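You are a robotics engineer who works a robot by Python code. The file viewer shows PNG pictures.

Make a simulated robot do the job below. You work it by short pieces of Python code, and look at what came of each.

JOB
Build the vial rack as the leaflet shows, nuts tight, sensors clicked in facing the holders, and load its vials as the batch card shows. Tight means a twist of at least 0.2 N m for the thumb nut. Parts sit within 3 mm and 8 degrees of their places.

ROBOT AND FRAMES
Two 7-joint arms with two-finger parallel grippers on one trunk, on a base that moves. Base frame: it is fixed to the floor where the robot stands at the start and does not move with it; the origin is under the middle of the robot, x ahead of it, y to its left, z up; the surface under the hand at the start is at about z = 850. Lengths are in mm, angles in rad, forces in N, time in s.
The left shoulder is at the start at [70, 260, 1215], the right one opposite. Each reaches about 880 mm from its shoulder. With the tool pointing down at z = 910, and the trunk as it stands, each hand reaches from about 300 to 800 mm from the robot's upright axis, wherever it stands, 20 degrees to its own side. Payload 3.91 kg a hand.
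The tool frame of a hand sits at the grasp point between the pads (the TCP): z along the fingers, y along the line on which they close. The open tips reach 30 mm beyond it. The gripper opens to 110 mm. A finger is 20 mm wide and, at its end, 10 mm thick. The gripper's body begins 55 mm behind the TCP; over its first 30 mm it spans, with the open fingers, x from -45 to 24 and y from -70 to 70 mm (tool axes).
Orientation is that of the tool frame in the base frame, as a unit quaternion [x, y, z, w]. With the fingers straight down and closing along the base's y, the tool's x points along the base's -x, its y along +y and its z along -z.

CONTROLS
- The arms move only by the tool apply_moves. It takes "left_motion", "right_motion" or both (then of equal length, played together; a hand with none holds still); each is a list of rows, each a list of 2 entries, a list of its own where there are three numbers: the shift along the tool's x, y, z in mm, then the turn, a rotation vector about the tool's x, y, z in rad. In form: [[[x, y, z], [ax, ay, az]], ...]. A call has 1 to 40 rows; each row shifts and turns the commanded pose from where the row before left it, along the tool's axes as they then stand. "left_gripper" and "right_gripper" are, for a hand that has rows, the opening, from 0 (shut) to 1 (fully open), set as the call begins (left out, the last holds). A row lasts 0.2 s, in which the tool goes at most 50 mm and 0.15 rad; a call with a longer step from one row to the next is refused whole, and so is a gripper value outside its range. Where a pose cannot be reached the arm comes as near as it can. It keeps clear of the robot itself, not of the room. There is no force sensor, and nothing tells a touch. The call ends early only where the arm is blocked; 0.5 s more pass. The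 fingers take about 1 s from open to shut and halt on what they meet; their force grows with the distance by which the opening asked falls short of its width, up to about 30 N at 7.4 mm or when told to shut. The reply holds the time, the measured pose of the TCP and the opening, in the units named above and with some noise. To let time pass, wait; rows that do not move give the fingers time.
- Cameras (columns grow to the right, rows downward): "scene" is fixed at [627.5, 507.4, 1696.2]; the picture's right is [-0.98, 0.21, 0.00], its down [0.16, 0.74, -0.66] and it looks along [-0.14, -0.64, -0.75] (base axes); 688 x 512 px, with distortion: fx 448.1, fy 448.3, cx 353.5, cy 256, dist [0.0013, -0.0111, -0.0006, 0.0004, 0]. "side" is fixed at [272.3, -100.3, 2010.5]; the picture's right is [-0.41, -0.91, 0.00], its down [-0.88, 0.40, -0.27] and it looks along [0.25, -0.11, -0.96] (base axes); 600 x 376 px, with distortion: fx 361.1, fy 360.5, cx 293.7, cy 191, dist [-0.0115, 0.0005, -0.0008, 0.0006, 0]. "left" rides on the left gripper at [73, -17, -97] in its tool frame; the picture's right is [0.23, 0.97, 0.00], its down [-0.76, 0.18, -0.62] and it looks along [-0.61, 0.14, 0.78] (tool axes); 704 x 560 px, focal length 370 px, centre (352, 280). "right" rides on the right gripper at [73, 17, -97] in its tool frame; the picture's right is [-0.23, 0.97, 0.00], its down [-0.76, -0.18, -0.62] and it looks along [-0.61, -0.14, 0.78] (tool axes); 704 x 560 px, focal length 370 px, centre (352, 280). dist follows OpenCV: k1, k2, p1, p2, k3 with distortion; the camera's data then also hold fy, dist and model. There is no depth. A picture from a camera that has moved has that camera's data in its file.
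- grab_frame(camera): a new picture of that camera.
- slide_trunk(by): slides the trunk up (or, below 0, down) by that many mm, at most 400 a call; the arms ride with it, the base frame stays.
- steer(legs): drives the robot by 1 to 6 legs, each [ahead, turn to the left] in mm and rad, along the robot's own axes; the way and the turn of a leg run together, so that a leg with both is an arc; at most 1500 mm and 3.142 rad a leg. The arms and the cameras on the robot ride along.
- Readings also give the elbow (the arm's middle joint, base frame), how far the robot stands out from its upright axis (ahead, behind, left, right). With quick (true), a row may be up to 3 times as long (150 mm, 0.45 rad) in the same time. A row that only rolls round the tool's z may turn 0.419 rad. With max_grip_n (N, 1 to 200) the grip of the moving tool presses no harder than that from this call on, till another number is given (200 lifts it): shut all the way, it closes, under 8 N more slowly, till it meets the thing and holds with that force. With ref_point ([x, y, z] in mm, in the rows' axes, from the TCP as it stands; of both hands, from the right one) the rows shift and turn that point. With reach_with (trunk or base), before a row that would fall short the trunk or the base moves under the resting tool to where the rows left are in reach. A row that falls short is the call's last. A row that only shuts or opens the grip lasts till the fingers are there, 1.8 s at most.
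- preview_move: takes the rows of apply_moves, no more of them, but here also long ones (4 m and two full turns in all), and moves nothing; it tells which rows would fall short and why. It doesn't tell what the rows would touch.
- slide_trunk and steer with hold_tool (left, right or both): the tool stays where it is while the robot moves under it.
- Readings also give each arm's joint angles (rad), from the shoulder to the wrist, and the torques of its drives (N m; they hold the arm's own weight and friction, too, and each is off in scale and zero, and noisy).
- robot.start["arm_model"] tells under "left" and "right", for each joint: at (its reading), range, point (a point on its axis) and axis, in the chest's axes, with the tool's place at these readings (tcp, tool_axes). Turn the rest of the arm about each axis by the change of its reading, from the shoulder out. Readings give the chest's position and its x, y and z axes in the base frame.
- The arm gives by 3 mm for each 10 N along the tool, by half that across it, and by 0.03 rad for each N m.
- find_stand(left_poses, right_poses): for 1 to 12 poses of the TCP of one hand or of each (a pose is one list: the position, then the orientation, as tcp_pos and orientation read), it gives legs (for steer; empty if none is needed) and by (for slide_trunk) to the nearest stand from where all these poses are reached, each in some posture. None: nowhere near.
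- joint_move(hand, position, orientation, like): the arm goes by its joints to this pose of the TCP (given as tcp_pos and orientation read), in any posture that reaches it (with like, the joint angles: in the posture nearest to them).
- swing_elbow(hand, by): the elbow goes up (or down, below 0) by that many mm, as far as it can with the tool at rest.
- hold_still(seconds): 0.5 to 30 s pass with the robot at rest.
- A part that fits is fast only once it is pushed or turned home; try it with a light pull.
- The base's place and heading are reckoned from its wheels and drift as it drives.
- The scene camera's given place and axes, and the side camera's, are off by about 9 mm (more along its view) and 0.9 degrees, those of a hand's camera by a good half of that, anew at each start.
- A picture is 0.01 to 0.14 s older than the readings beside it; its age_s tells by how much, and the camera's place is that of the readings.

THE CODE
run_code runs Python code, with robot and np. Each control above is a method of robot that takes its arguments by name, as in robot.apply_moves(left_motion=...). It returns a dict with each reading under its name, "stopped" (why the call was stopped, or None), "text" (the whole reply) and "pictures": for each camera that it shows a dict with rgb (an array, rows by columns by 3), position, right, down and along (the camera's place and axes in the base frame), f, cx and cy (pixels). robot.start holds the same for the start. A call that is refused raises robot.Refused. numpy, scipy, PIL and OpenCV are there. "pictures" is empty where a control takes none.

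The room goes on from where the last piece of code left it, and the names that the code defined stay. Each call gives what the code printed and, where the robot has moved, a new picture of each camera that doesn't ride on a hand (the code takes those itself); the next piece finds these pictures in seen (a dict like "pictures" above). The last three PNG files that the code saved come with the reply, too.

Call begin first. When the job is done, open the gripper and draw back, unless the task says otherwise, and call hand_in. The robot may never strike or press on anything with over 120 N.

Request:
begin()

```text
The code runs in /workdir/runs/start0.
time: 0.0
left_tcp_pos: [315.3, 27.5, 1246.6]
left_orientation: [-0.001, 1.0, 0.001, 0.0]
left_gripper_width: 109.9
left_joint angles: [2.512, 0.154, -1.56, 2.053, -1.161, 0.874, -2.613]
left_joint torques: [14.24, 2.92, 5.07, -5.23, 0.02, 0.06, -0.19]
left_elbow: [295.1, 288.6, 1522.3]
right_tcp_pos: [443.4, -484.8, 1207.4]
right_orientation: [0.0, 1.0, 0.0, 0.0]
right_gripper_width: 110.3
right_joint angles: [-0.325, 2.412, 0.349, 1.735, -1.295, 0.75, 2.14]
right_joint torques: [14.53, 11.63, 5.27, -3.89, 0.13, -0.19, 0.11]
right_elbow: [191.8, -506.2, 1480.3]
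trunk travel left (down, up): [-725.0, 215.0]
robot x, y, heading: [-1.5, 1.4, 0.001]
stands out: [495.0, 284.0, 351.0, 586.0]
chest position: [-0.7, 1.4, 1214.2]
chest axes: [[1.0, 0.0, -0.0001], [0.0, 1.0, 0.0002], [0.0001, -0.0002, 1.0]]
at 0 s; pictures: scene, side
```

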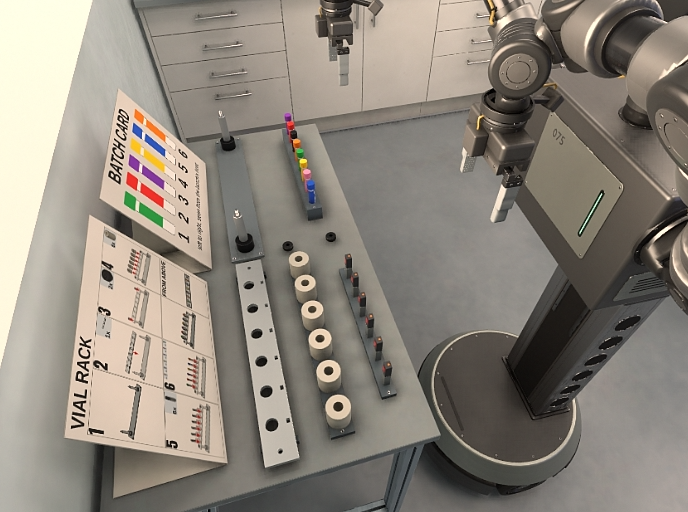

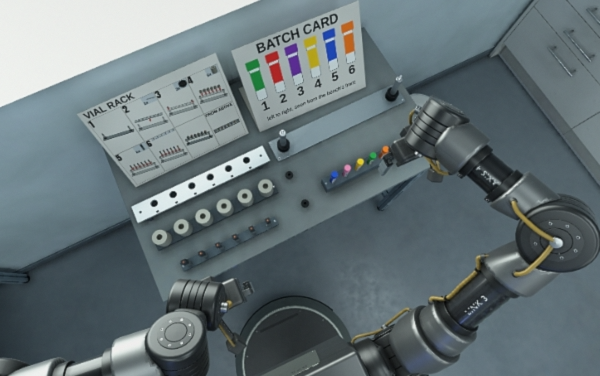

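```python
import json, cv2
from PIL import Image
print(robot.start.keys())
print(robot.start['text'])
print(json.dumps(robot.start['arm_model'],default=str))
for k,v in robot.start['pictures'].items():
    print(k,{a:b for a,b in v.items() if a!='rgb'})
def save(im,name,sc=1,crop=None):
    if crop: im=im[crop[1]:crop[3],crop[0]:crop[2]]
    if sc!=1: im=cv2.resize(im,None,fx=sc,fy=sc,interpolation=cv2.INTER_CUBIC)
    Image.fromarray(im).save(name)
r=robot.grab_frame(camera='left'); print(r.keys()); p=r['pictures']['left']; print({a:b for a,b in p.items() if a!='rgb'}); save(p['rgb'],'l.png')
r=robot.grab_frame(camera='right'); p=r['pictures']['right']; save(p['rgb'],'r.png')
save(robot.start['pictures']['scene']['rgb'],'s.png',2)
```

```text
dict_keys(['stopped', 'text', 'time', 'left_tcp_pos', 'left_orientation', 'left_gripper_width', 'left_joint angles', 'left_joint torques', 'left_elbow', 'right_tcp_pos', 'right_orientation', 'right_gripper_width', 'right_joint angles', 'right_joint torques', 'right_elbow', 'trunk travel left (down, up)', 'robot x, y, heading', 'stands out', 'chest position', 'chest axes', 'pictures', 'arm_model'])
time: 0.0
left_tcp_pos: [315.3, 27.5, 1246.6]
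left_orientation: [-0.001, 1.0, 0.001, 0.0]
left_gripper_width: 109.9
left_joint angles: [2.512, 0.154, -1.56, 2.053, -1.161, 0.874, -2.613]
left_joint torques: [14.24, 2.92, 5.07, -5.23, 0.02, 0.06, -0.19]
left_elbow: [295.1, 288.6, 1522.3]
right_tcp_pos: [443.4, -484.8, 1207.4]
right_orientation: [0.0, 1.0, 0.0, 0.0]
right_gripper_width: 110.3
right_joint angles: [-0.325, 2.412, 0.349, 1.735, -1.295, 0.75, 2.14]
right_joint torques: [14.53, 11.63, 5.27, -3.89, 0.13, -0.19, 0.11]
right_elbow: [191.8, -506.2, 1480.3]
trunk travel left (down, up): [-725.0, 215.0]
robot x, y, heading: [-1.5, 1.4, 0.001]
stands out: [495.0, 284.0, 351.0, 586.0]
chest position: [-0.7, 1.4, 1214.2]
chest axes: [[1.0, 0.0, -0.0001], [0.0, 1.0, 0.0002], [0.0001, -0.0002, 1.0]]
{"left": {"at": [2.51188, 0.15376, -1.56032, 2.05321, -1.16012, 0.87458, -2.61223], "range": [[-1.15192, 2.96706], [-0.40143, 2.56563], [-2.56563, 2.56563], [0.03491, 2.51327], [-1.46608, 1.46608], [-2.00713, 2.00713], [-3.00197, 3.00197]], "point": [[69.8, 188.0, 0.0], [69.8, 260.4, 0.0], [135.9, 277.8, 90.7], [292.6, 287.7, 306.3], [263.9, 58.1, 270.8], [315.3, 28.0, 221.2], [315.3, 28.0, 166.2]], "axis": [[0.0, -1.0, 0.0002], [-0.8083, 0.0001, 0.5888], [-0.5819, -0.1532, -0.7987], [0.8092, -0.0104, -0.5875], [-0.5534, 0.3227, -0.7679], [0.5042, 0.8636, -0.0004], [-0.0006, 0.0008, 1.0]], "slides": [false, false, false, false, false, false, false], "tcp": [315.4, 27.9, 31.2], "tool_axes": [[-1.0, -0.001, -0.0006], [-0.001, 1.0, -0.0008], [0.0006, -0.0008, -1.0]]}, "right": {"at": [-0.32533, 2.41135, 0.34872, 1.73556, -1.29469, 0.75084, 2.13908], "range": [[-1.15192, 2.96706], [-0.40143, 2.56563], [-2.56563, 2.56563], [0.03491, 2.51327], [-1.46608, 1.46608], [-2.00713, 2.00713], [-3.00197, 3.00197]], "point": [[69.8, -187.6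, 0.1], [69.8, -259.9, 0.1], [96.9, -335.6, 80.3], [189.8, -504.4, 264.7], [413.5, -439.8, 239.6], [441.9, -484.4, 183.0], [441.9, -484.5, 128.0]], "axis": [[0.0, -1.0, 0.0002], [-0.9476, 0.0001, 0.3196], [0.2381, -0.6669, 0.7061], [-0.1234, 0.7004, 0.703], [0.393, -0.6161, 0.6827], [0.8431, 0.5378, 0.0], [0.0003, -0.0005, -1.0]], "slides": [false, false, false, false, false, false, false], "tcp": [442.0, -484.5, -7.0], "tool_axes": [[-1.0, 0.0006, -0.0003], [0.0006, 1.0, -0.0005], [0.0003, -0.0005, -1.0]]}}
scene {'position': array([ 627.5,  507.4, 1696.2]), 'right': array([-0.9766,  0.215 ,  0.    ]), 'down': array([ 0.1621,  0.7362, -0.6571]), 'along': array([-0.1413, -0.6417, -0.7538]), 'f': 448.1, 'cx': 353.5, 'cy': 256.0, 'fy': 448.3, 'dist': array([ 0.0013, -0.0111, -0.0006,  0.0004,  0.    ]), 'model': 'radial', 'age_s': 0.084}
right {'position': array([ 369.6, -467.4, 1304.4]), 'right': array([ 0.2279,  0.9737, -0.0019]), 'down': array([ 0.762 , -0.1772,  0.623 ]), 'along': array([ 0.6063, -0.1434, -0.7822]), 'f': 369.5, 'cx': 352.0, 'cy': 280.0, 'age_s': 0.077}
left {'position': array([ 242.8,    9.7, 1343.5]), 'right': array([-2.277e-01,  9.737e-01, -6.000e-04]), 'down': array([0.7602, 0.1781, 0.6247]), 'along': array([ 0.6084,  0.1418, -0.7808]), 'f': 369.5, 'cx': 352.0, 'cy': 280.0, 'age_s': 0.09}
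side {'position': array([ 272.3, -100.3, 2010.5]), 'right': array([-0.4142, -0.9102,  0.    ]), 'down': array([-0.876 ,  0.3986, -0.2715]), 'along': array([ 0.2471, -0.1125, -0.9624]), 'f': 361.1, 'cx': 293.7, 'cy': 191.0, 'fy': 360.5, 'dist': array([-0.0115,  0.0005, -0.0008,  0.0006,  0.    ]), 'model': 'radial', 'age_s': 0.105}
dict_keys(['stopped', 'text', 'taken', 'pictures'])
{'position': array([ 242.8,    9.7, 1343.5]), 'right': array([-2.277e-01,  9.737e-01, -6.000e-04]), 'down': array([0.7602, 0.1781, 0.6247]), 'along': array([ 0.6084,  0.1418, -0.7808]), 'f': 369.5, 'cx': 352.0, 'cy': 280.0, 'age_s': 0.09}
at 0 s; pictures: l.png, r.png, s.png
```

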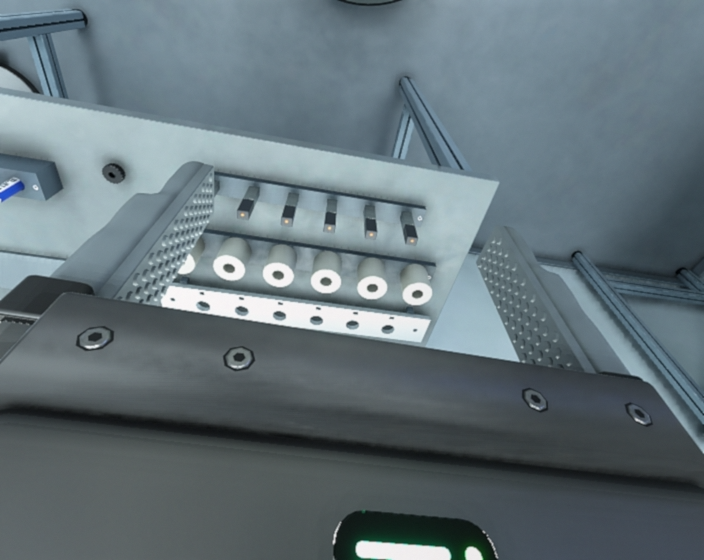

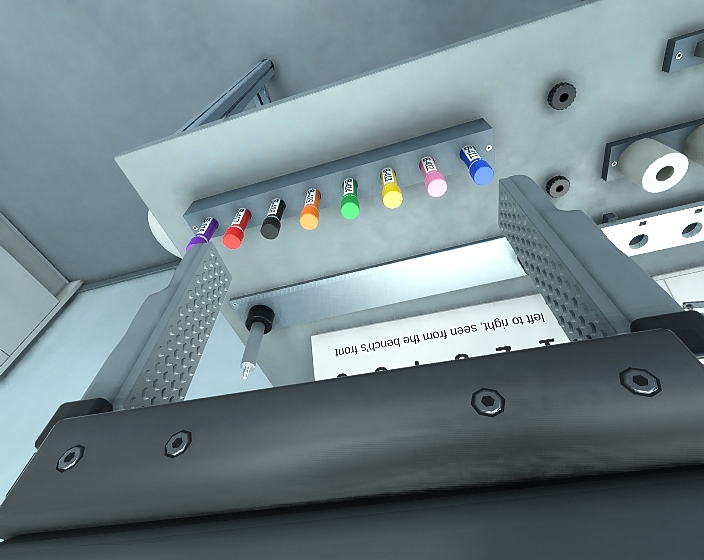

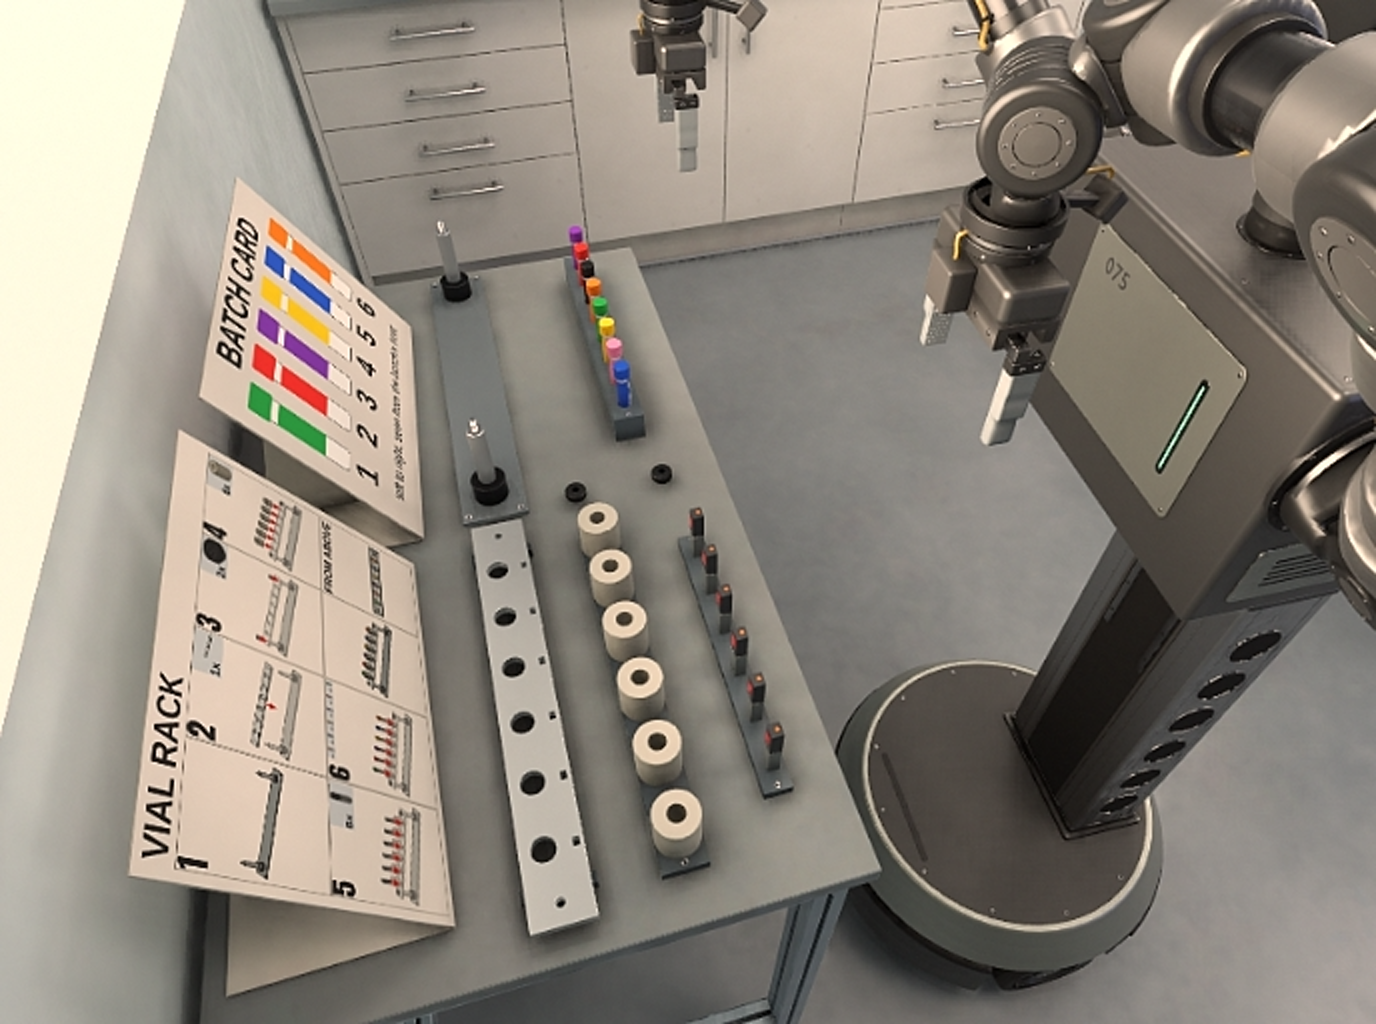

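```python
lib = r'''
import numpy as np, cv2, json, time, pickle
from PIL import Image
from scipy.spatial.transform import Rotation as Rot
np.set_printoptions(precision=2,suppress=True,linewidth=160)
A=np.array
def save(im,name,sc=1,crop=None,grid=None,rot=0):
    x0=y0=0
    if crop:
        crop=[int(c) for c in crop]
        x0,y0=max(crop[0],0),max(crop[1],0)
        im=im[y0:crop[3],x0:crop[2]]
    if sc!=1: im=cv2.resize(im,None,fx=sc,fy=sc,interpolation=cv2.INTER_CUBIC)
    im=np.ascontiguousarray(im).copy()
    if grid:
        h,w=im.shape[:2]
        for x in range((x0//grid+1)*grid,int(x0+w/sc),grid):
            X=int((x-x0+.5)*sc-.5); cv2.line(im,(X,0),(X,8),(255,255,0),1); cv2.putText(im,str(x),(X+2,18),0,.4,(255,255,0),1)
        for y in range((y0//grid+1)*grid,int(y0+h/sc),grid):
            Y=int((y-y0+.5)*sc-.5); cv2.line(im,(0,Y),(8,Y),(255,255,0),1); cv2.putText(im,str(y),(10,Y+4),0,.4,(255,255,0),1)
    if rot: im=np.rot90(im,rot)
    Image.fromarray(np.ascontiguousarray(im)).save(name)
def Kof(c): return A([[c['f'],0,c['cx']],[0,c.get('fy',c['f']),c['cy']],[0,0,1.]])
def Rof(c):
    M=A([c['right'],c['down'],c['along']],float).T
    u,s,vt=np.linalg.svd(M); return u@vt
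def ray(c,uv):
    uv=A(uv,float)
    if 'dist' in c: n=cv2.undistortPoints(uv.reshape(1,1,2),Kof(c),A(c['dist'])).ravel()
    else: n=(uv-[c['cx'],c['cy']])/c['f']
    d=Rof(c)@A([n[0],n[1],1.]); return A(c['position'],float),d/np.linalg.norm(d)
def proj(c,P):
    P=A(P,float); q=(P.reshape(-1,3)-c['position'])@Rof(c)
    if 'dist' in c: uv=cv2.projectPoints(q,np.zeros(3),np.zeros(3),Kof(c),A(c['dist']))[0].reshape(-1,2)
    else: uv=q[:,:2]/q[:,2:]*c['f']+[c['cx'],c['cy']]
    return uv.reshape(P.shape[:-1]+(2,))
def onz(c,uv,z):
    o,d=ray(c,uv); return o+d*(z-o[2])/d[2]
def tri(obs):
    M=np.zeros((3,3));b=np.zeros(3);rs=[ray(c,uv) for c,uv in obs]
    for o,d in rs:
        Q=np.eye(3)-np.outer(d,d);M+=Q;b+=Q@o
    P=np.linalg.solve(M,b)
    return P,A([np.linalg.norm(np.cross(P-o,d)) for o,d in rs])
'''
open('lib.py','w').write(lib); exec(lib)
S=robot.start['pictures']['scene']; D=robot.start['pictures']['side']
save(D['rgb'],'d.png',3,(60,0,440,300),grid=20)
for n,a,b in [('nut1',(287.5,245),(289.5,174)),('nut2',(330.5,236),(305,203)),('postL',(237.5,210),(282,131)),('postR',(221,112),(399,77)),('h1',(338,407),(159,237)),('h6',(299,259),(265,186)),('blue',(311,184),(335,175)),('leafTL',(65,438),(77,113)),('leafTR',(90,215),(215,53)),('leafBL',(227,462),(135,187)),('leafBR',(207,281),(249,133)),('cardTL',(100,200),(233,50)),('cardTR',(118,89),(358,1)),('cardBL',(212,270),(260,131))]:
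    print(n,*tri([(S,a),(D,b)]))
for uv in [(440,436),(316,124),(105,512)]: print(onz(S,uv,850))
```

```text
nut1 [ 622.13 -244.17  891.4 ] [4.34 4.34]
nut2 [ 513.51 -249.56  892.66] [5.65 5.65]
postL [ 719.62 -264.53 1008.46] [3.26 3.26]
postR [ 742.22 -681.6  1006.35] [7.19 7.19]
h1 [584.89 198.01 941.42] [1.97 1.97]
h6 [ 602.75 -152.77  938.49] [3.81 3.81]
blue [ 538.84 -358.64  972.97] [6.26 6.26]
leafTL [ 938.06  240.53 1131.07] [2.58 2.58]
leafTR [ 964.55 -168.74 1132.75] [2.86 2.86]
leafBL [785.89 230.98 891.6 ] [1.27 1.27]
leafBR [ 815.94 -179.95  883.18] [4.24 4.24]
cardTL [ 959.08 -220.2  1123.22] [2.23 2.23]
cardTR [ 965.4  -625.31 1130.74] [8. 8.]
cardBL [ 807.56 -216.86  877.76] [2.13 2.13]
[407.44 254.36 850.  ]
[ 465.56 -815.82  850.  ]
[998.76 253.9  850.  ]
at 0 s; pictures: d.png
```

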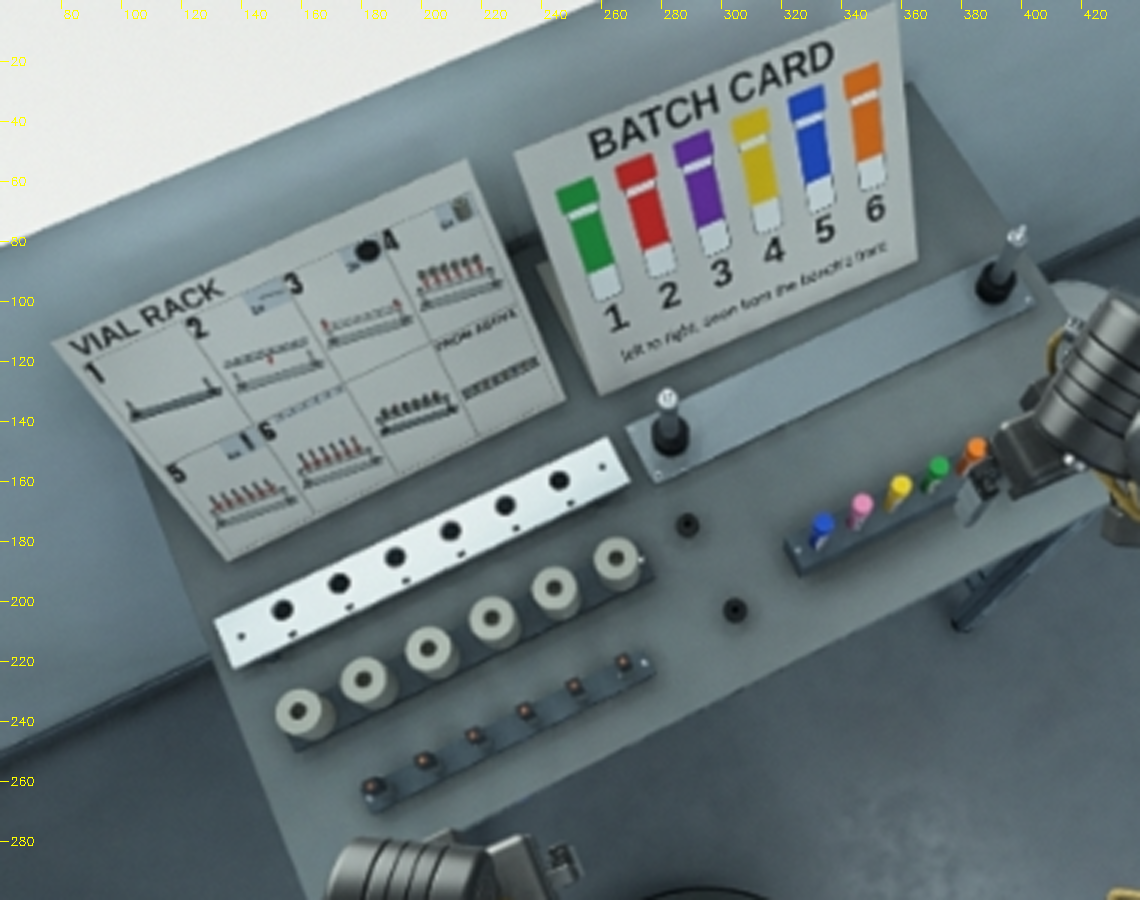

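```python
lib2 = r'''
R0=np.diag([-1.,1,-1])
def Rz(a): return Rot.from_euler('z',a,degrees=True).as_matrix()
def Ry(a): return Rot.from_euler('y',a,degrees=True).as_matrix()
def Rx(a): return Rot.from_euler('x',a,degrees=True).as_matrix()
def ori(yaw=0,pitch=0,roll=0):
    # pitch>0: fingers lean forward (+x before yaw)
    return Rz(yaw)@Ry(-pitch)@Rx(roll)@R0
def upd(r):
    global ST
    if 'left_tcp_pos' in r: ST=r
    if r.get('stopped'): print('STOPPED:',r['stopped'])
    return r
def pose(h): return A(ST[h+'_tcp_pos'],float),Rot.from_quat(ST[h+'_orientation']).as_matrix()
def quat(R): return [float(x) for x in Rot.from_matrix(R).as_quat()]
def mkrows(p,R,wps,step=45,astep=0.14):
    rows=[]
    for (q,Q) in wps:
        q=A(q,float)
        rv=Rot.from_matrix(R.T@Q).as_rotvec()
        pure=np.linalg.norm(rv[:2])<1e-4
        n=max(1,int(np.ceil(np.linalg.norm(q-p)/step-1e-9)),int(np.ceil(np.linalg.norm(rv)/astep-1e-9)))
        d=(q-p)/n; dR=Rot.from_rotvec(rv/n).as_matrix()
        for i in range(n):
            rows.append([[float(x) for x in R.T@d],[float(x) for x in rv/n]]); R=R@dR
        p=q;R=Q
    return rows
def show(h):
    p,R=pose(h); e=Rot.from_matrix(R@R0.T).as_euler('xyz',degrees=True)
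    print(h,'t',ST['time'],p,'yaw/pitch/roll',A([e[2],-e[1],e[0]]),'w',ST[h+'_gripper_width'],'q',A(ST[h+'_joint angles']))
def prev(h,wps):
    p,R=pose(h)
    r=robot.preview_move(**{h+'_motion':mkrows(p,R,wps,step=200,astep=.6)}); print(r['text']); return r
PICS={}
def grab(h,name=None):
    c=robot.grab_frame(camera=h)['pictures'][h]
    if h in('left','right'): c['tcp']=pose(h)
    if name: PICS[name]=c
    return c
'''
open('lib2.py','w').write(lib2); exec(lib2)
ST=robot.start
r=prev('left',[([600,100,1180],ori(0,38))])
r=prev('left',[([740,120,1060],ori(0,38))])
r=prev('right',[([740,-60,1060],ori(0,38))])
r=prev('right',[([740,120,1060],ori(0,38))])
print(r.keys())
```

```text
every row is in reach
left hand would fall short: row 3 (row 3: joint 3, 7 at its end (1 is at the shoulder); short by 129.0 mm and 0.192 rad; another posture of the arm reaches the last pose; with reach_with the robot looks for a place from which the rows are in reach)
right hand would fall short: row 2, 3 (row 2: joint 1, 2, 5 at its end (1 is at the shoulder); short by 61.0 mm and 0.07 rad; another posture of the arm reaches the last pose; with reach_with the robot looks for a place from which the rows are in reach)
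right hand would fall short: row 2, 3, 4 (row 2: joint 2, 5 at its end (1 is at the shoulder); short by 73.0 mm and 0.052 rad; the last pose is in reach with the trunk moved by 50.0 mm; with reach_with the robot looks for a place from which the rows are in reach)
dict_keys(['stopped', 'text', 'right hand would fall short', 'pictures'])
at 0 s; pictures: scene, side
```

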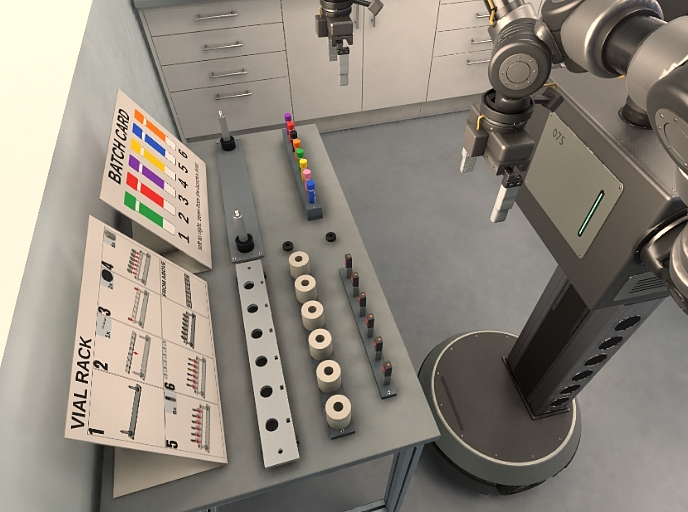

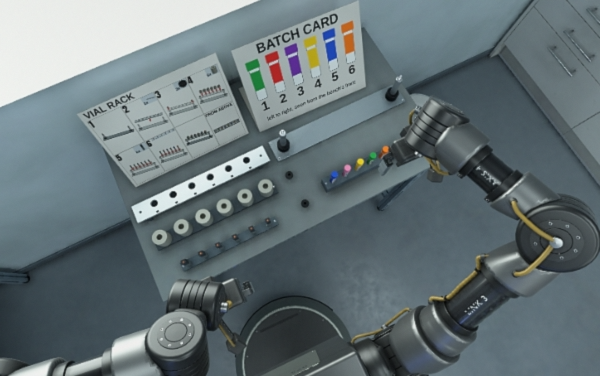

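```python
lib3 = r'''
from scipy.optimize import least_squares
AM=robot.start['arm_model']
def rodr(a,t):
    K=A([[0,-a[2],a[1]],[a[2],0,-a[0]],[-a[1],a[0],0]]); return np.eye(3)+np.sin(t)*K+(1-np.cos(t))*K@K
def fk(h,q,full=False):
    m=AM[h]; R=np.eye(3); t=np.zeros(3); pts=[];axs=[]
    for i in range(7):
        a=A(m['axis'][i]);a=a/np.linalg.norm(a);p=A(m['point'][i])
        pts.append(R@p+t);axs.append(R@a)
        Q=rodr(a,q[i]-m['at'][i]); t=R@(p-Q@p)+t; R=R@Q
    P=R@A(m['tcp'])+t; T=R@A(m['tool_axes']).T
    return (P,T,A(pts),A(axs)) if full else (P,T)
def chest(): return A(ST['chest position']),A(ST['chest axes']).T
def ik(h,P,T,ch=None,q0=None,n=12,seed=0):
    c,C=ch or chest(); P=C.T@(A(P,float)-c); T=C.T@T
    rg=A(AM[h]['range']); mid=rg.mean(1); hw=(rg[:,1]-rg[:,0])/2; rs=np.random.RandomState(seed); out=[]
    def f(q):
        p,t=fk(h,q); return np.r_[p-P,300*Rot.from_matrix(T.T@t).as_rotvec(),1.0*((q-mid)/hw)**5]
    for k in range(1 if q0 is not None else n):
        s=least_squares(f,np.clip(q0,rg[:,0]+.01,rg[:,1]-.01) if q0 is not None else mid+hw*rs.uniform(-.8,.8,7),bounds=(rg[:,0],rg[:,1]),max_nfev=80)
        e=np.linalg.norm(s.fun[:6]); mg=np.min(hw-abs(s.x-mid))
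        if (e<1 or q0 is not None) and not any(np.abs(s.x-o[0]).max()<.25 for o in out): out.append((s.x,mg,e,C@fk(h,s.x,True)[2][3]+c))
    return sorted(out,key=lambda o:-o[1])
'''
open('lib3.py','w').write(lib3); exec(lib3)
for h in('left','right'):
    P,T,pts,axs=fk(h,np.zeros(7),True); print(h,P,'\n',T,'\n',pts,'\n',axs)
t=time.time()
for P,T in [([740,120,1060],ori(0,38)),([740,-60,1060],ori(0,38)),([590,100,900],ori(0,0)),([590,100,900],ori(180,0)),([590,100,900],ori(90,0)),([590,100,900],ori(-90,0))]:
    print(P)
    for o in ik('left',P,T): print('   ',*o)
print(time.time()-t)
```

```text
left [  69.97  260.15 -878.05] 
 [[-1. -0.  0.]
 [-0.  1. -0.]
 [-0. -0. -1.]] 
 [[  69.8   188.      0.  ]
 [  69.81  260.4    -0.03]
 [  69.8   260.36 -113.6 ]
 [ 100.88  260.26 -378.49]
 [  69.95  260.18 -610.54]
 [  69.89  260.21 -688.05]
 [  69.94  260.18 -743.05]] 
 [[ 0. -1.  0.]
 [ 1. -0.  0.]
 [-0.  0.  1.]
 [-0. -1.  0.]
 [ 1. -0.  0.]
 [-0. -1.  0.]
 [-0.  0.  1.]]
right [  69.95 -259.99 -877.95] 
 [[-1.  0.  0.]
 [ 0.  1. -0.]
 [-0. -0. -1.]] 
 [[  69.8  -187.6     0.1 ]
 [  69.8  -259.9     0.1 ]
 [  69.86 -259.97 -113.46]
 [ 100.84 -260.   -378.36]
 [  69.9  -260.07 -610.49]
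 [  69.92 -260.05 -687.95]
 [  69.87 -260.01 -742.95]] 
 [[ 0. -1.  0.]
 [-1.  0. -0.]
 [ 0. -0. -1.]
 [-0. -1.  0.]
 [-1.  0. -0.]
 [-0. -1.  0.]
 [ 0. -0. -1.]]
[740, 120, 1060]
    [ 0.97 -0.09 -0.4   1.36  0.37 -1.69  0.04] 0.31397948138077236 0.002226323794322629 [ 396.07  216.54 1026.47]
    [ 0.96 -0.1  -0.24  1.37 -0.23 -1.69  0.48] 0.2978020152644776 0.04008303730606336 [ 394.39  215.35 1023.85]
    [ 1.76  0.21 -1.72  1.2  -1.17 -0.34  2.53] 0.2969402958292908 0.0032262569532816527 [ 439.79  310.41 1280.88]
[740, -60, 1060]
    [ 1.33 -0.28 -0.6   0.74 -0.9  -1.35  1.53] 0.12277146562099461 0.0059955514131115354 [ 423.91  140.79 1153.57]
[590, 100, 900]
[590, 100, 900]
    [ 1.71  0.1  -2.07  1.29 -1.13  0.26 -0.35] 0.33501341367225823 0.0015676249427786224 [ 446.84  271.32 1252.13]
[590, 100, 900]
    [ 1.71  0.1  -2.08  1.3  -1.13  0.27 -1.92] 0.3393456396798835 0.001613563334300283 [ 446.78  271.03 1252.81]
[590, 100, 900]
    [ 1.71  0.1  -2.07  1.29 -1.13  0.26  1.22] 0.3349558521040956 0.0015664175498635122 [ 446.84  271.35 1252.13]
15.423133134841919
at 0 s; pictures: none, as the robot has not moved
```

```python
lib4 = r'''
def play(h,rows,grip=None,**kw):
    r=None
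    for i in range(0,len(rows),40):
        a={h+'_motion':rows[i:i+40]}
        if grip is not None: a[h+'_gripper']=float(grip)
        r=upd(robot.apply_moves(**a,**kw))
        if r.get('stopped') or any('short' in k for k in r): print(r['text']); break
    return r
def go(h,wps,step=45,astep=.14,grip=None,**kw):
    p,R=pose(h)
    return play(h,mkrows(p,R,wps,step,astep),grip,**kw)
'''
open('lib4.py','w').write(lib4); exec(lib4)
r=go('left',[([600,100,1180],ori(0,38))]); print(r['text']); show('left')
c=grab('left','leaf0'); save(c['rgb'],'l.png',2,rot=2)
```

```text
time: 2.6
left_tcp_pos: [601.3, 100.4, 1180.0]
left_orientation: [-0.001, 0.946, -0.003, 0.325]
left_gripper_width: 109.9
left_joint angles: [2.505, 0.072, -2.37, 1.857, -0.752, 0.066, -3.011]
left_joint torques: [19.66, 1.69, 3.77, -5.78, -0.09, -0.5, -0.19]
left_elbow: [313.9, 266.0, 1509.1]
right_tcp_pos: [443.6, -484.7, 1207.3]
right_orientation: [0.0, 1.0, 0.0, 0.0]
right_gripper_width: 110.3
right_joint angles: [-0.326, 2.412, 0.349, 1.735, -1.295, 0.75, 2.138]
right_joint torques: [14.5, 11.85, 5.06, -3.81, 0.13, -0.24, 0.12]
right_elbow: [191.2, -504.7, 1479.2]
left joints allow a turn about the tool's z of: [0.0, -6.109]
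trunk travel left (down, up): [-725.0, 215.0]
robot x, y, heading: [-1.5, 1.4, 0.001]
stands out: [627.0, 284.0, 339.0, 586.0]
chest position: [-0.8, 1.7, 1214.3]
chest axes: [[1.0, 0.0, -0.0001], [0.0, 1.0, -0.0001], [0.0001, 0.0001, 1.0]]
left t 2.6 [ 601.3  100.4 1180. ] yaw/pitch/roll [ 0.28 37.92 -0.46] w 109.9 q [ 2.5   0.07 -2.37  1.86 -0.75  0.07 -3.01]
at 3 s; pictures: scene, side, l.png
```

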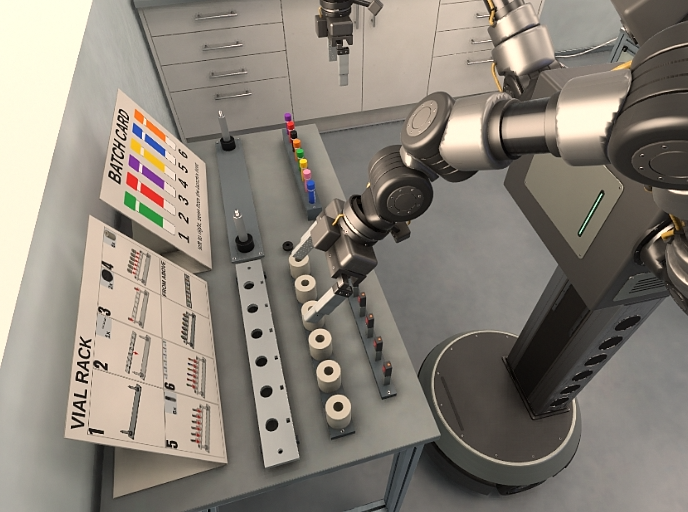

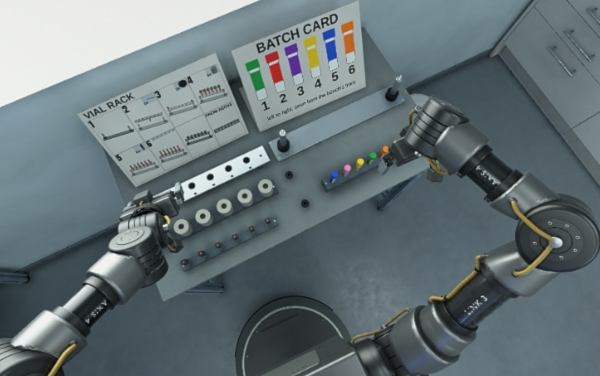

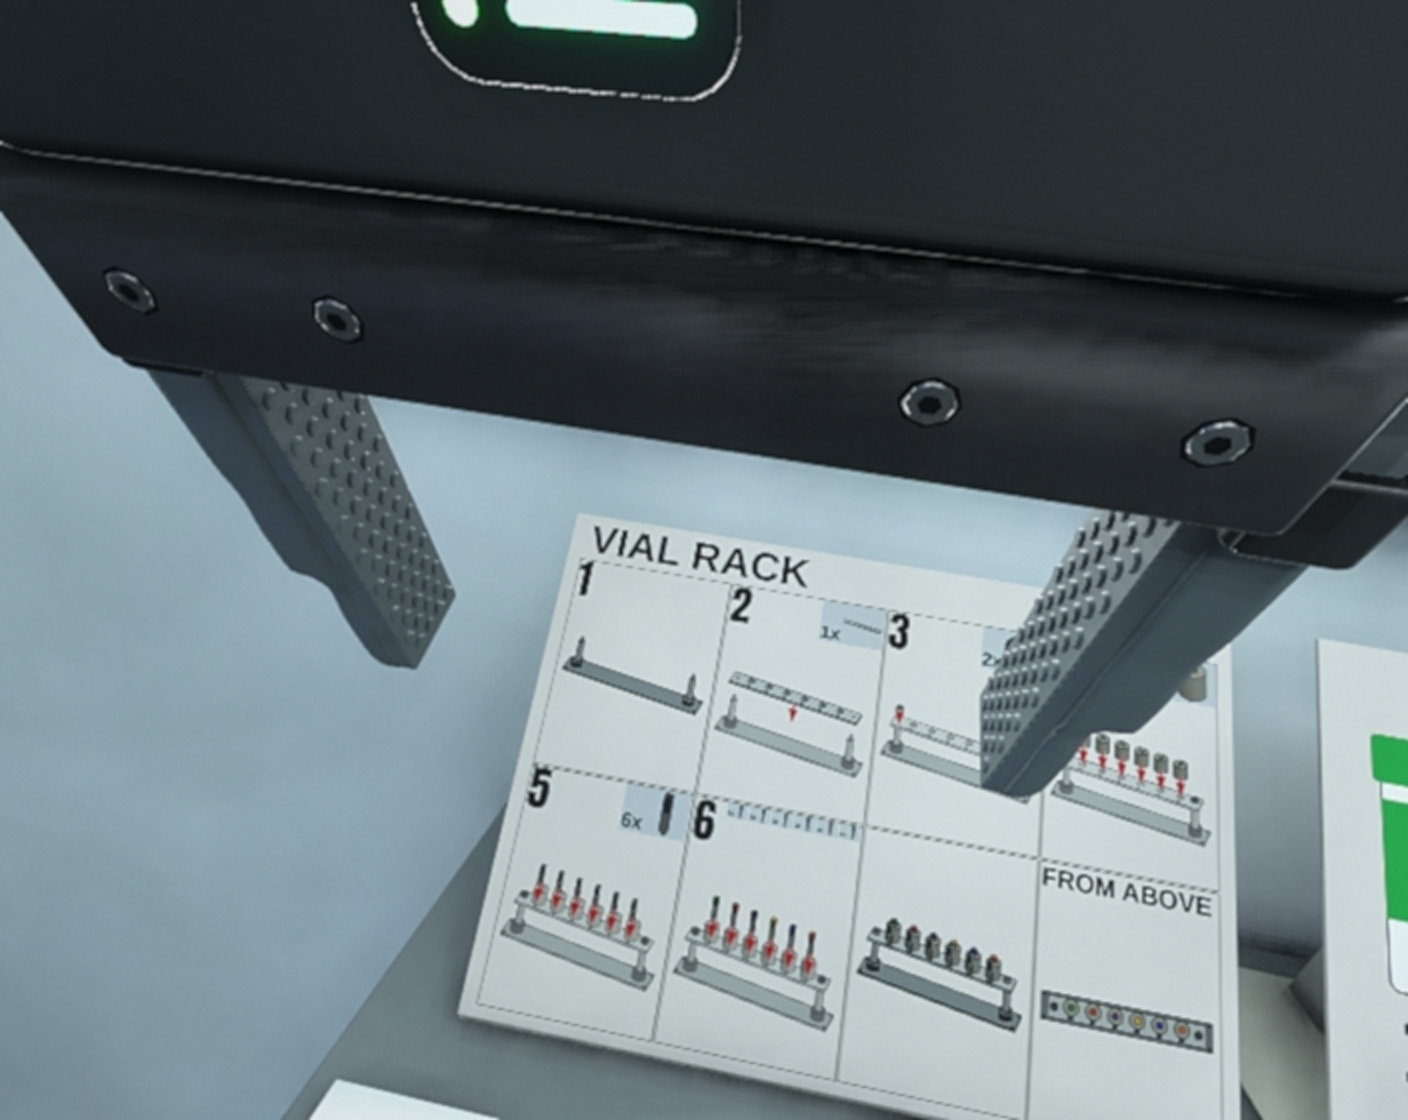

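```python
lib3b = r'''
_M={h:dict(a=A([A(a)/np.linalg.norm(a) for a in AM[h]['axis']]),p=A(AM[h]['point']),at=A(AM[h]['at']),rg=A(AM[h]['range'])) for h in AM}
def fkb(h,Q):
    m=_M[h];N=len(Q);R=np.tile(np.eye(3),(N,1,1));t=np.zeros((N,3));pts=[];axs=[]
    for i in range(7):
        a=m['a'][i];p=m['p'][i];pts.append(R@p+t);axs.append(R@a)
        K=A([[0,-a[2],a[1]],[a[2],0,-a[0]],[-a[1],a[0],0]]);th=(Q[:,i]-m['at'][i])[:,None,None]
        G=np.eye(3)+np.sin(th)*K+(1-np.cos(th))*(K@K)
        t=np.einsum('nij,nj->ni',R,p-G@p)+t;R=R@G
    return R@A(AM[h]['tcp'])+t,R@A(AM[h]['tool_axes']).T,np.stack(pts,1),np.stack(axs,1)
def ikf(h,P,T,ch=None,q0=None,n=60,it=70):
    c,C=ch or chest();P=C.T@(A(P,float)-c);T=C.T@T
    rg=_M[h]['rg'];mid=rg.mean(1);hw=(rg[:,1]-rg[:,0])/2
    Q=mid+hw*np.random.RandomState(0).uniform(-.9,.9,(n,7)) if q0 is None else A([q0],float)
    for k in range(it):
        p,t,pts,axs=fkb(h,Q)
        e=np.c_[(P-p)/300,Rot.from_matrix(T@t.transpose(0,2,1)).as_rotvec()]
        J=np.concatenate([np.cross(axs,p[:,None]-pts)/300,axs],2).transpose(0,2,1)
        Ji=J.transpose(0,2,1)@np.linalg.inv(J@J.transpose(0,2,1)+(.01 if k<it-15 else .0005)*np.eye(6))
        mg=hw-abs(Q-mid); g=-np.sign(Q-mid)*np.exp(-mg/.2)*(.6 if k<it-10 else 0)
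        d=np.einsum('nij,nj->ni',Ji,e)+g-np.einsum('nij,nj->ni',Ji@J,g)
        d*=np.minimum(1,.5/(abs(d).max(1)+1e-9))[:,None]
        Q=np.clip(Q+d,rg[:,0],rg[:,1])
    err=np.linalg.norm(e,axis=1)*300;mg=(hw-abs(Q-mid)).min(1);out=[]
    for i in np.argsort(-mg):
        if (err[i]<1 or q0 is not None) and not any(abs(Q[i]-o[0]).max()<.5 for o in out): out.append((Q[i],round(mg[i],2),round(err[i],1),C@pts[i,3]+c))
    return out
'''
open('lib3b.py','w').write(lib3b); exec(lib3b)
t=time.time()
tasks=[('left','H1',[585,198,910],[90,-90]),('left','H3',[592,58,910],[90,-90]),('left','h1',[722,-298,1020],[90,-90]),('left','h3',[729,-438,1020],[90,-90]),
('right','H4',[595,-13,910],[90,-90]),('right','H6',[603,-153,910],[90,-90]),('right','h4',[732,-508,1020],[90,-90]),('right','h6',[740,-648,1020],[90,-90]),('right','h1',[722,-298,1020],[90,-90]),
('left','S1',[485,198,910],[0,180]),('left','S3',[492,58,910],[0,180]),('left','s1',[695,-298,1020],[0,180]),('left','s3',[700,-438,1020],[0,180]),
('right','S4',[495,-13,910],[0,180]),('right','S6',[503,-153,910],[0,180]),('right','s4',[703,-508,1020],[0,180]),('right','s6',[712,-648,1020],[0,180]),('right','V',[550,-640,950],[90,-90])]
for ch in [(A([190,-230,1215.]),Rz(3)),(A([190,-230,1330.]),Rz(3))]:
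  print(ch[0])
  for h,n,P,ys in tasks:
    for y in ys:
        o=ikf(h,P,ori(y+3),ch,n=30)
        print(h,n,y,[ (x[0],x[1]) for x in o[:2]])
print(time.time()-t)
```

```text
[ 190. -230. 1215.]
left H1 90 [(array([ 1.88,  1.04, -2.18,  2.09, -1.2 , -0.03, -2.14]), np.float64(0.27)), (array([ 1.92, -0.16,  2.24,  2.11,  0.88,  0.01, -1.84]), np.float64(0.24))]
left H1 -90 [(array([ 1.88,  1.04, -2.18,  2.09, -1.2 , -0.03,  1.  ]), np.float64(0.27)), (array([ 1.92, -0.16,  2.24,  2.11,  0.88,  0.01,  1.31]), np.float64(0.24))]
left H3 90 [(array([ 1.84,  0.66, -2.16,  2.21, -1.11, -0.07, -1.67]), np.float64(0.3))]
left H3 -90 [(array([ 1.84,  0.66, -2.16,  2.21, -1.11, -0.07,  1.47]), np.float64(0.3))]
left h1 90 [(array([ 2.  , -0.34, -2.1 ,  1.18, -1.08,  0.62, -1.58]), np.float64(0.06))]
left h1 -90 [(array([ 2.  , -0.34, -2.1 ,  1.18, -1.08,  0.62,  1.56]), np.float64(0.06))]
left h3 90 []
left h3 -90 []
right H4 90 []
right H4 -90 []
right H6 90 [(array([ 1.79, -0.2 , -2.  ,  1.72, -1.07,  0.15,  1.91]), np.float64(0.2))]
right H6 -90 [(array([ 1.79, -0.2 , -2.  ,  1.72, -1.07,  0.15, -1.23]), np.float64(0.2))]
right h4 90 [(array([ 2.1 ,  0.62, -2.22,  1.81, -1.16,  0.33,  1.12]), np.float64(0.31)), (array([ 2.18, -0.35,  2.37,  1.84,  0.89,  0.41,  1.75]), np.float64(0.05))]
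right h4 -90 [(array([ 2.1 ,  0.62, -2.22,  1.81, -1.16,  0.33, -2.02]), np.float64(0.31)), (array([ 2.18, -0.35,  2.37,  1.84,  0.89,  0.41, -1.4 ]), np.float64(0.05))]
right h6 90 [(array([ 2.09, -0.08,  2.19,  1.68,  0.95,  0.45,  1.56]), np.float64(0.32)), (array([ 2.13,  0.85, -2.29,  1.63, -1.26,  0.34,  0.7 ]), np.float64(0.2))]
right h6 -90 [(array([ 2.09, -0.08,  2.19,  1.68,  0.95,  0.45, -1.58]), np.float64(0.32)), (array([ 2.13,  0.85, -2.3 ,  1.63, -1.26,  0.34, -2.44]), np.float64(0.21))]
right h1 90 [(array([ 2.05,  0.15, -2.12,  1.7 , -1.04,  0.41,  1.53]), np.float64(0.42))]
right h1 -90 [(array([ 2.05,  0.15, -2.12,  1.7 , -1.04,  0.41, -1.61]), np.float64(0.42))]
left S1 0 [(array([-0.83,  2.2 ,  0.2 ,  2.41, -0.77, -0.2 ,  2.66]), np.float64(0.1)), (array([ 1.91, -0.03,  2.21,  2.42,  0.89, -0.19,  2.51]), np.float64(0.1))]
left S1 180 [(array([-0.84,  2.19,  0.22,  2.41, -0.79, -0.2 , -0.48]), np.float64(0.1)), (array([ 1.92, -0.03,  2.21,  2.42,  0.89, -0.19, -0.63]), np.float64(0.1))]
left S3 0 []
left S3 180 []
left s1 0 [(array([ 2.15, -0.36, -2.27,  1.39, -0.73,  0.67, -2.86]), np.float64(0.04))]
left s1 180 [(array([ 2.02, -0.31, -2.04,  1.32, -1.07,  0.56,  0.09]), np.float64(0.1))]
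left s3 0 []
left s3 180 []
right S4 0 []
right S4 180 []
right S6 0 [(array([ 1.8 , -0.29, -1.94,  1.99, -1.09,  0.03, -2.46]), np.float64(0.11))]
right S6 180 [(array([ 1.79, -0.29, -1.93,  1.99, -1.1 ,  0.03,  0.68]), np.float64(0.11))]
right s4 0 [(array([ 2.11,  0.67, -2.18,  1.94, -1.19,  0.29,  2.77]), np.float64(0.24))]
right s4 180 [(array([ 2.12,  0.66, -2.21,  1.94, -1.16,  0.3 , -0.37]), np.float64(0.31)), (array([-0.95,  2.52,  0.81,  1.95, -1.05,  0.32, -0.35]), np.float64(0.05))]
right s6 0 [(array([-0.82,  2.35,  0.51,  1.79, -1.01,  0.39,  2.41]), np.float64(0.22)), (array([ 2.17,  0.91, -2.29,  1.76, -1.28,  0.3 ,  2.33]), np.float64(0.19))]
right s6 180 [(array([ 2.12, -0.1 ,  2.18,  1.8 ,  0.92,  0.41, -0.1 ]), np.float64(0.31)), (array([-0.81,  2.35,  0.5 ,  1.79, -0.99,  0.39, -0.73]), np.float64(0.21))]
right V 90 [(array([ 2.05, -0.04,  2.17,  2.36,  0.84, -0.03,  0.97]), np.float64(0.15)), (array([-0.67,  2.16,  0.22,  2.37, -0.89, -0.02,  1.05]), np.float64(0.15))]
right V -90 [(array([ 2.05, -0.04,  2.17,  2.37,  0.84, -0.03, -2.17]), np.float64(0.15)), (array([-0.67,  2.15,  0.22,  2.37, -0.89, -0.03, -2.09]), np.float64(0.15))]
[ 190. -230. 1330.]
left H1 90 [(array([ 1.47,  1.01, -2.04,  1.9 , -1.06, -0.22, -2.3 ]), np.float64(0.41)), (array([ 1.59, -0.16,  2.24,  1.91,  0.92, -0.19, -1.68]), np.float64(0.24))]
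left H1 -90 [(array([ 1.46,  1.01, -2.03,  1.9 , -1.06, -0.22,  0.84]), np.float64(0.4)), (array([ 1.59, -0.16,  2.24,  1.91,  0.92, -0.19,  1.46]), np.float64(0.24))]
left H3 90 [(array([ 1.5 ,  0.65, -2.1 ,  2.01, -1.06, -0.29, -1.84]), np.float64(0.4))]
left H3 -90 [(array([ 1.5 ,  0.65, -2.1 ,  2.01, -1.06, -0.29,  1.3 ]), np.float64(0.4))]
left h1 90 [(array([ 1.71, -0.35, -2.08,  1.07, -1.13,  0.37, -1.67]), np.float64(0.05))]
left h1 -90 [(array([ 1.71, -0.35, -2.08,  1.07, -1.13,  0.37,  1.47]), np.float64(0.05))]
left h3 90 []
left h3 -90 []
right H4 90 []
right H4 -90 []
right H6 90 [(array([ 1.47, -0.21, -2.03,  1.51, -1.12, -0.07,  1.73]), np.float64(0.19))]
right H6 -90 [(array([ 1.47, -0.21, -2.03,  1.51, -1.12, -0.07, -1.41]), np.float64(0.19))]
right h4 90 [(array([ 1.8 ,  0.64, -2.15,  1.75, -1.11,  0.11,  1.08]), np.float64(0.36)), (array([ 1.91, -0.35,  2.37,  1.78,  0.85,  0.19,  1.78]), np.float64(0.05))]
right h4 -90 [(array([ 1.8 ,  0.64, -2.15,  1.75, -1.11,  0.11, -2.06]), np.float64(0.36)), (array([ 1.91, -0.35,  2.37,  1.78,  0.85,  0.19, -1.36]), np.float64(0.05))]
right h6 90 [(array([ 1.82, -0.07,  2.19,  1.61,  0.97,  0.23,  1.61]), np.float64(0.33)), (array([ 1.81,  0.88, -2.16,  1.57, -1.16,  0.15,  0.68]), np.float64(0.31))]
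right h6 -90 [(array([ 1.82, -0.07,  2.19,  1.61,  0.97,  0.23, -1.53]), np.float64(0.33)), (array([ 1.81,  0.88, -2.18,  1.58, -1.15,  0.15, -2.46]), np.float64(0.32))]
right h1 90 [(array([ 1.78,  0.15, -2.11,  1.63, -1.05,  0.18,  1.47]), np.float64(0.42))]
right h1 -90 [(array([ 1.78,  0.15, -2.12,  1.63, -1.05,  0.18, -1.67]), np.float64(0.42))]
left S1 0 [(array([ 1.35,  1.2 , -1.99,  2.19, -1.09, -0.41,  2.48]), np.float64(0.32)), (array([ 1.55, -0.06,  2.27,  2.2 ,  0.98, -0.41,  2.69]), np.float64(0.3))]
left S1 180 [(array([ 1.36,  1.2 , -2.  ,  2.19, -1.08, -0.41, -0.66]), np.float64(0.32)), (array([ 1.54, -0.07,  2.26,  2.2 ,  1.  , -0.41, -0.45]), np.float64(0.31))]
left S3 0 []
left S3 180 [(array([ 1.44,  0.69, -2.17,  2.32, -1.11, -0.52, -0.03]), np.float64(0.19))]
left s1 0 [(array([ 1.88, -0.39, -2.32,  1.31, -0.78,  0.47, -2.92]), np.float64(0.01)), (array([ 1.59, -0.29, -1.79,  1.13, -1.38,  0.11,  3.  ]), np.float64(0.01))]
left s1 180 [(array([ 1.73, -0.32, -2.04,  1.22, -1.12,  0.31,  0.01]), np.float64(0.08))]
left s3 0 []
left s3 180 []
right S4 0 []
right S4 180 []
right S6 0 [(array([ 1.46, -0.3 , -2.06,  1.79, -1.15, -0.2 , -2.65]), np.float64(0.11))]
right S6 180 [(array([ 1.44, -0.29, -2.04,  1.78, -1.18, -0.21,  0.48]), np.float64(0.12))]
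right s4 0 [(array([ 1.79,  0.69, -2.11,  1.87, -1.14,  0.05,  2.72]), np.float64(0.29))]
right s4 180 [(array([ 1.81,  0.68, -2.15,  1.87, -1.11,  0.06, -0.42]), np.float64(0.36)), (array([ 1.94, -0.37,  2.4 ,  1.9 ,  0.82,  0.13,  0.14]), np.float64(0.03))]
right s6 0 [(array([ 1.82,  0.95, -2.16,  1.7 , -1.17,  0.1 ,  2.3 ]), np.float64(0.29)), (array([1.97, 0.03, 2.43, 1.76, 0.66, 0.25, 2.99]), np.float64(0.01))]
right s6 180 [(array([ 1.84, -0.08,  2.19,  1.73,  0.94,  0.18, -0.05]), np.float64(0.32)), (array([ 1.83,  0.95, -2.17,  1.7 , -1.17,  0.1 , -0.84]), np.float64(0.3))]
right V 90 [(array([ 1.56,  1.23, -2.06,  2.19, -1.15, -0.29,  0.91]), np.float64(0.31)), (array([ 1.67, -0.04,  2.23,  2.2 ,  0.97, -0.28,  1.1 ]), np.float64(0.31))]
right V -90 [(array([ 1.56,  1.23, -2.07,  2.2 , -1.15, -0.29, -2.23]), np.float64(0.32)), (array([ 1.67, -0.04,  2.23,  2.2 ,  0.97, -0.28, -2.04]), np.float64(0.31))]
10.84945559501648
at 3 s; pictures: none, as the robot has not moved
```

```python
T2=[('H1',[585,198,900],-90),('H1u',[585,198,1020],-90),('H6',[603,-153,900],-90),('h1',[722,-298,1020],-90),('h6',[740,-648,1060],-90),('S1',[485,190,900],180),('S6',[503,-160,900],180),('s6',[712,-648,1050],180),('pR',[742,-682,1040],-90),('n2',[513,-250,880],-90),('V1',[539,-359,930],-90),('V8',[555,-640,930],-90),('pl',[700,15,880],-90)]
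t=time.time()
for hd in (25,35,45):
  for sh in ([240,-260],[280,-260],[280,-300],[320,-280]):
    b=A(sh+[0.])-Rz(hd)@[70,-260,0]
    res=[]
    for n,P,y in T2:
        best=-9
        for z in (1230,1380):
            o=ikf('right',P,ori(y+3),(b+[0,0,z],Rz(hd)),q0=[1.7,.5,-2.1,1.8,-1.1,.1,-1.3 if y==-90 else 0],it=50)[0]
            best=max(best,o[1] if o[2]<1 else -o[2]/100)
        res.append(best)
    print(hd,sh,b[:2],A(res))
print([x[0] for x in T2],time.time()-t)
```

```text
25 [240, -260] [ 66.68 -53.94] [ 0.23  0.24  0.46  0.34 -0.49  0.22  0.43  0.24 -0.27  0.49  0.47  0.39  0.45]
25 [280, -260] [106.68 -53.94] [ 0.23  0.24  0.45  0.33 -0.54  0.19  0.36  0.17 -0.57  0.39  0.36  0.36  0.45]
25 [280, -300] [106.68 -93.94] [ 0.1   0.12  0.45  0.34 -0.25  0.09  0.4   0.16 -0.33  0.4   0.32  0.33  0.44]
25 [320, -280] [146.68 -73.94] [ 0.16  0.18  0.43  0.32 -0.53  0.1   0.29  0.46 -0.71  0.3   0.24  0.3   0.45]
35 [240, -260] [ 33.53 -87.17] [ 0.37  0.37  0.48  0.31 -0.62  0.39  0.45  0.2   0.01  0.48  0.46  0.44  0.47]
35 [280, -260] [ 73.53 -87.17] [0.39 0.39 0.47 0.29 0.39 0.35 0.36 0.48 0.48 0.38 0.35 0.41 0.47]
35 [280, -300] [  73.53 -127.17] [0.27 0.28 0.46 0.31 0.37 0.26 0.41 0.45 0.42 0.4  0.32 0.37 0.46]
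35 [320, -280] [ 113.53 -107.17] [0.33 0.34 0.45 0.29 0.49 0.26 0.29 0.56 0.51 0.3  0.24 0.38 0.47]
45 [240, -260] [   6.65 -125.65] [0.43 0.38 0.5  0.27 0.63 0.42 0.45 0.53 0.62 0.48 0.46 0.58 0.49]
45 [280, -260] [  46.65 -125.65] [0.42 0.39 0.49 0.25 0.61 0.42 0.35 0.67 0.62 0.38 0.35 0.58 0.49]
45 [280, -300] [  46.65 -165.65] [0.36 0.37 0.48 0.27 0.56 0.4  0.4  0.65 0.58 0.4  0.32 0.53 0.48]
45 [320, -280] [  86.65 -145.65] [0.41 0.39 0.47 0.24 0.55 0.41 0.29 0.62 0.58 0.3  0.23 0.54 0.48]
['H1', 'H1u', 'H6', 'h1', 'h6', 'S1', 'S6', 's6', 'pR', 'n2', 'V1', 'V8', 'pl'] 20.91783881187439
at 3 s; pictures: none, as the robot has not moved
```

```python
r=go('left',[([430,260,1260],ori(70,0))]); show('left')
r=upd(robot.steer(legs=[[0,-1.08],[137,0],[0,1.08+0.70]])); print(r['text'])
```

```text
left t 5.2 [ 429.2  256.8 1259.7] yaw/pitch/roll [70.21  0.32  0.06] w 109.9 q [ 2.69  0.52 -2.19  1.93 -1.3   0.88 -2.26]
time: 13.6
left_tcp_pos: [233.4, 350.1, 1259.4]
left_orientation: [0.816, -0.579, -0.002, -0.002]
left_gripper_width: 109.9
left_joint angles: [2.691, 0.517, -2.183, 1.93, -1.307, 0.881, -2.265]
left_joint torques: [15.03, -5.6, 5.16, -4.77, 0.01, 0.07, -0.2]
left_elbow: [-25.6, 359.4, 1514.4]
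right_tcp_pos: [713.9, -214.4, 1206.9]
right_orientation: [-0.336, 0.942, 0.0, 0.0]
right_gripper_width: 110.3
right_joint angles: [-0.325, 2.412, 0.347, 1.735, -1.295, 0.752, 2.138]
right_joint torques: [14.79, 11.19, 5.21, -3.91, 0.17, -0.19, 0.11]
right_elbow: [532.0, -391.3, 1479.2]
trunk travel left (down, up): [-725.0, 215.0]
robot x, y, heading: [66.8, -117.4, 0.689]
stands out: [499.0, 284.0, 502.0, 586.0]
chest position: [64.1, -120.1, 1214.0]
chest axes: [[0.7738, 0.6335, -0.0001], [-0.6335, 0.7738, 0.0005], [0.0004, -0.0003, 1.0]]
at 14 s; pictures: scene, side
```

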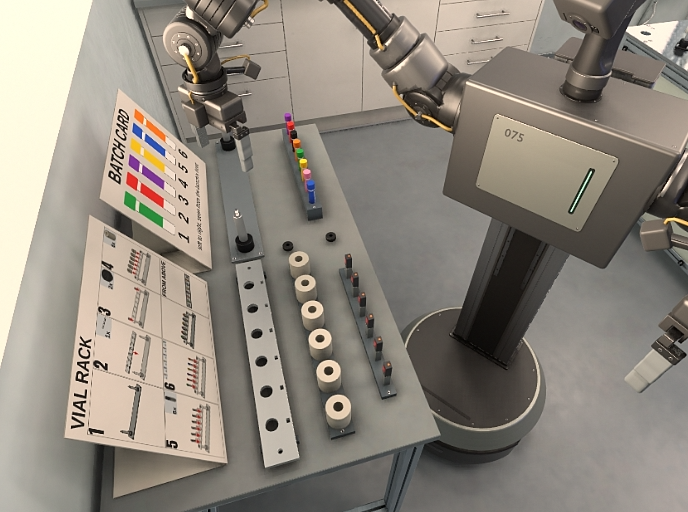

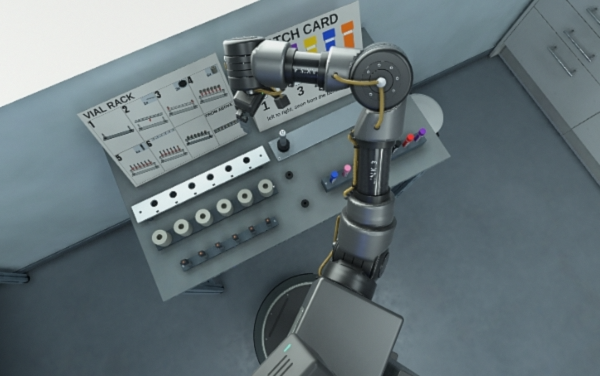

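```python
upd(robot.slide_trunk(by=90)); show('right')
P=[640,-250,1230];T=ori(90)
o=ikf('right',P,T)
for x in o: print(x)
c=grab('right','a0'); p,R=pose('right')
print(R.T@(c['position']-p), R.T@Rof(c))
save(c['rgb'],'r.png',1)
```

```text
right t 15.3 [ 715.  -214.  1297.6] yaw/pitch/roll [39.15 -0.    0.  ] w 110.3 q [-0.33  2.41  0.35  1.73 -1.3   0.75  2.14]
(array([ 2.49, -0.13,  1.97,  2.18,  0.81,  0.6 ,  1.73]), np.float64(0.27), np.float64(0.0), array([ 455.35, -109.01, 1597.65]))
(array([-0.13,  2.3 ,  0.17,  2.17, -1.11,  0.58,  1.53]), np.float64(0.27), np.float64(0.0), array([ 507.89, -453.29, 1554.21]))
[ 73.3   16.09 -96.5 ] [[-0.23 -0.76 -0.61]
 [ 0.97 -0.18 -0.14]
 [-0.   -0.62  0.78]]
at 15 s; pictures: scene, side, r.png
```

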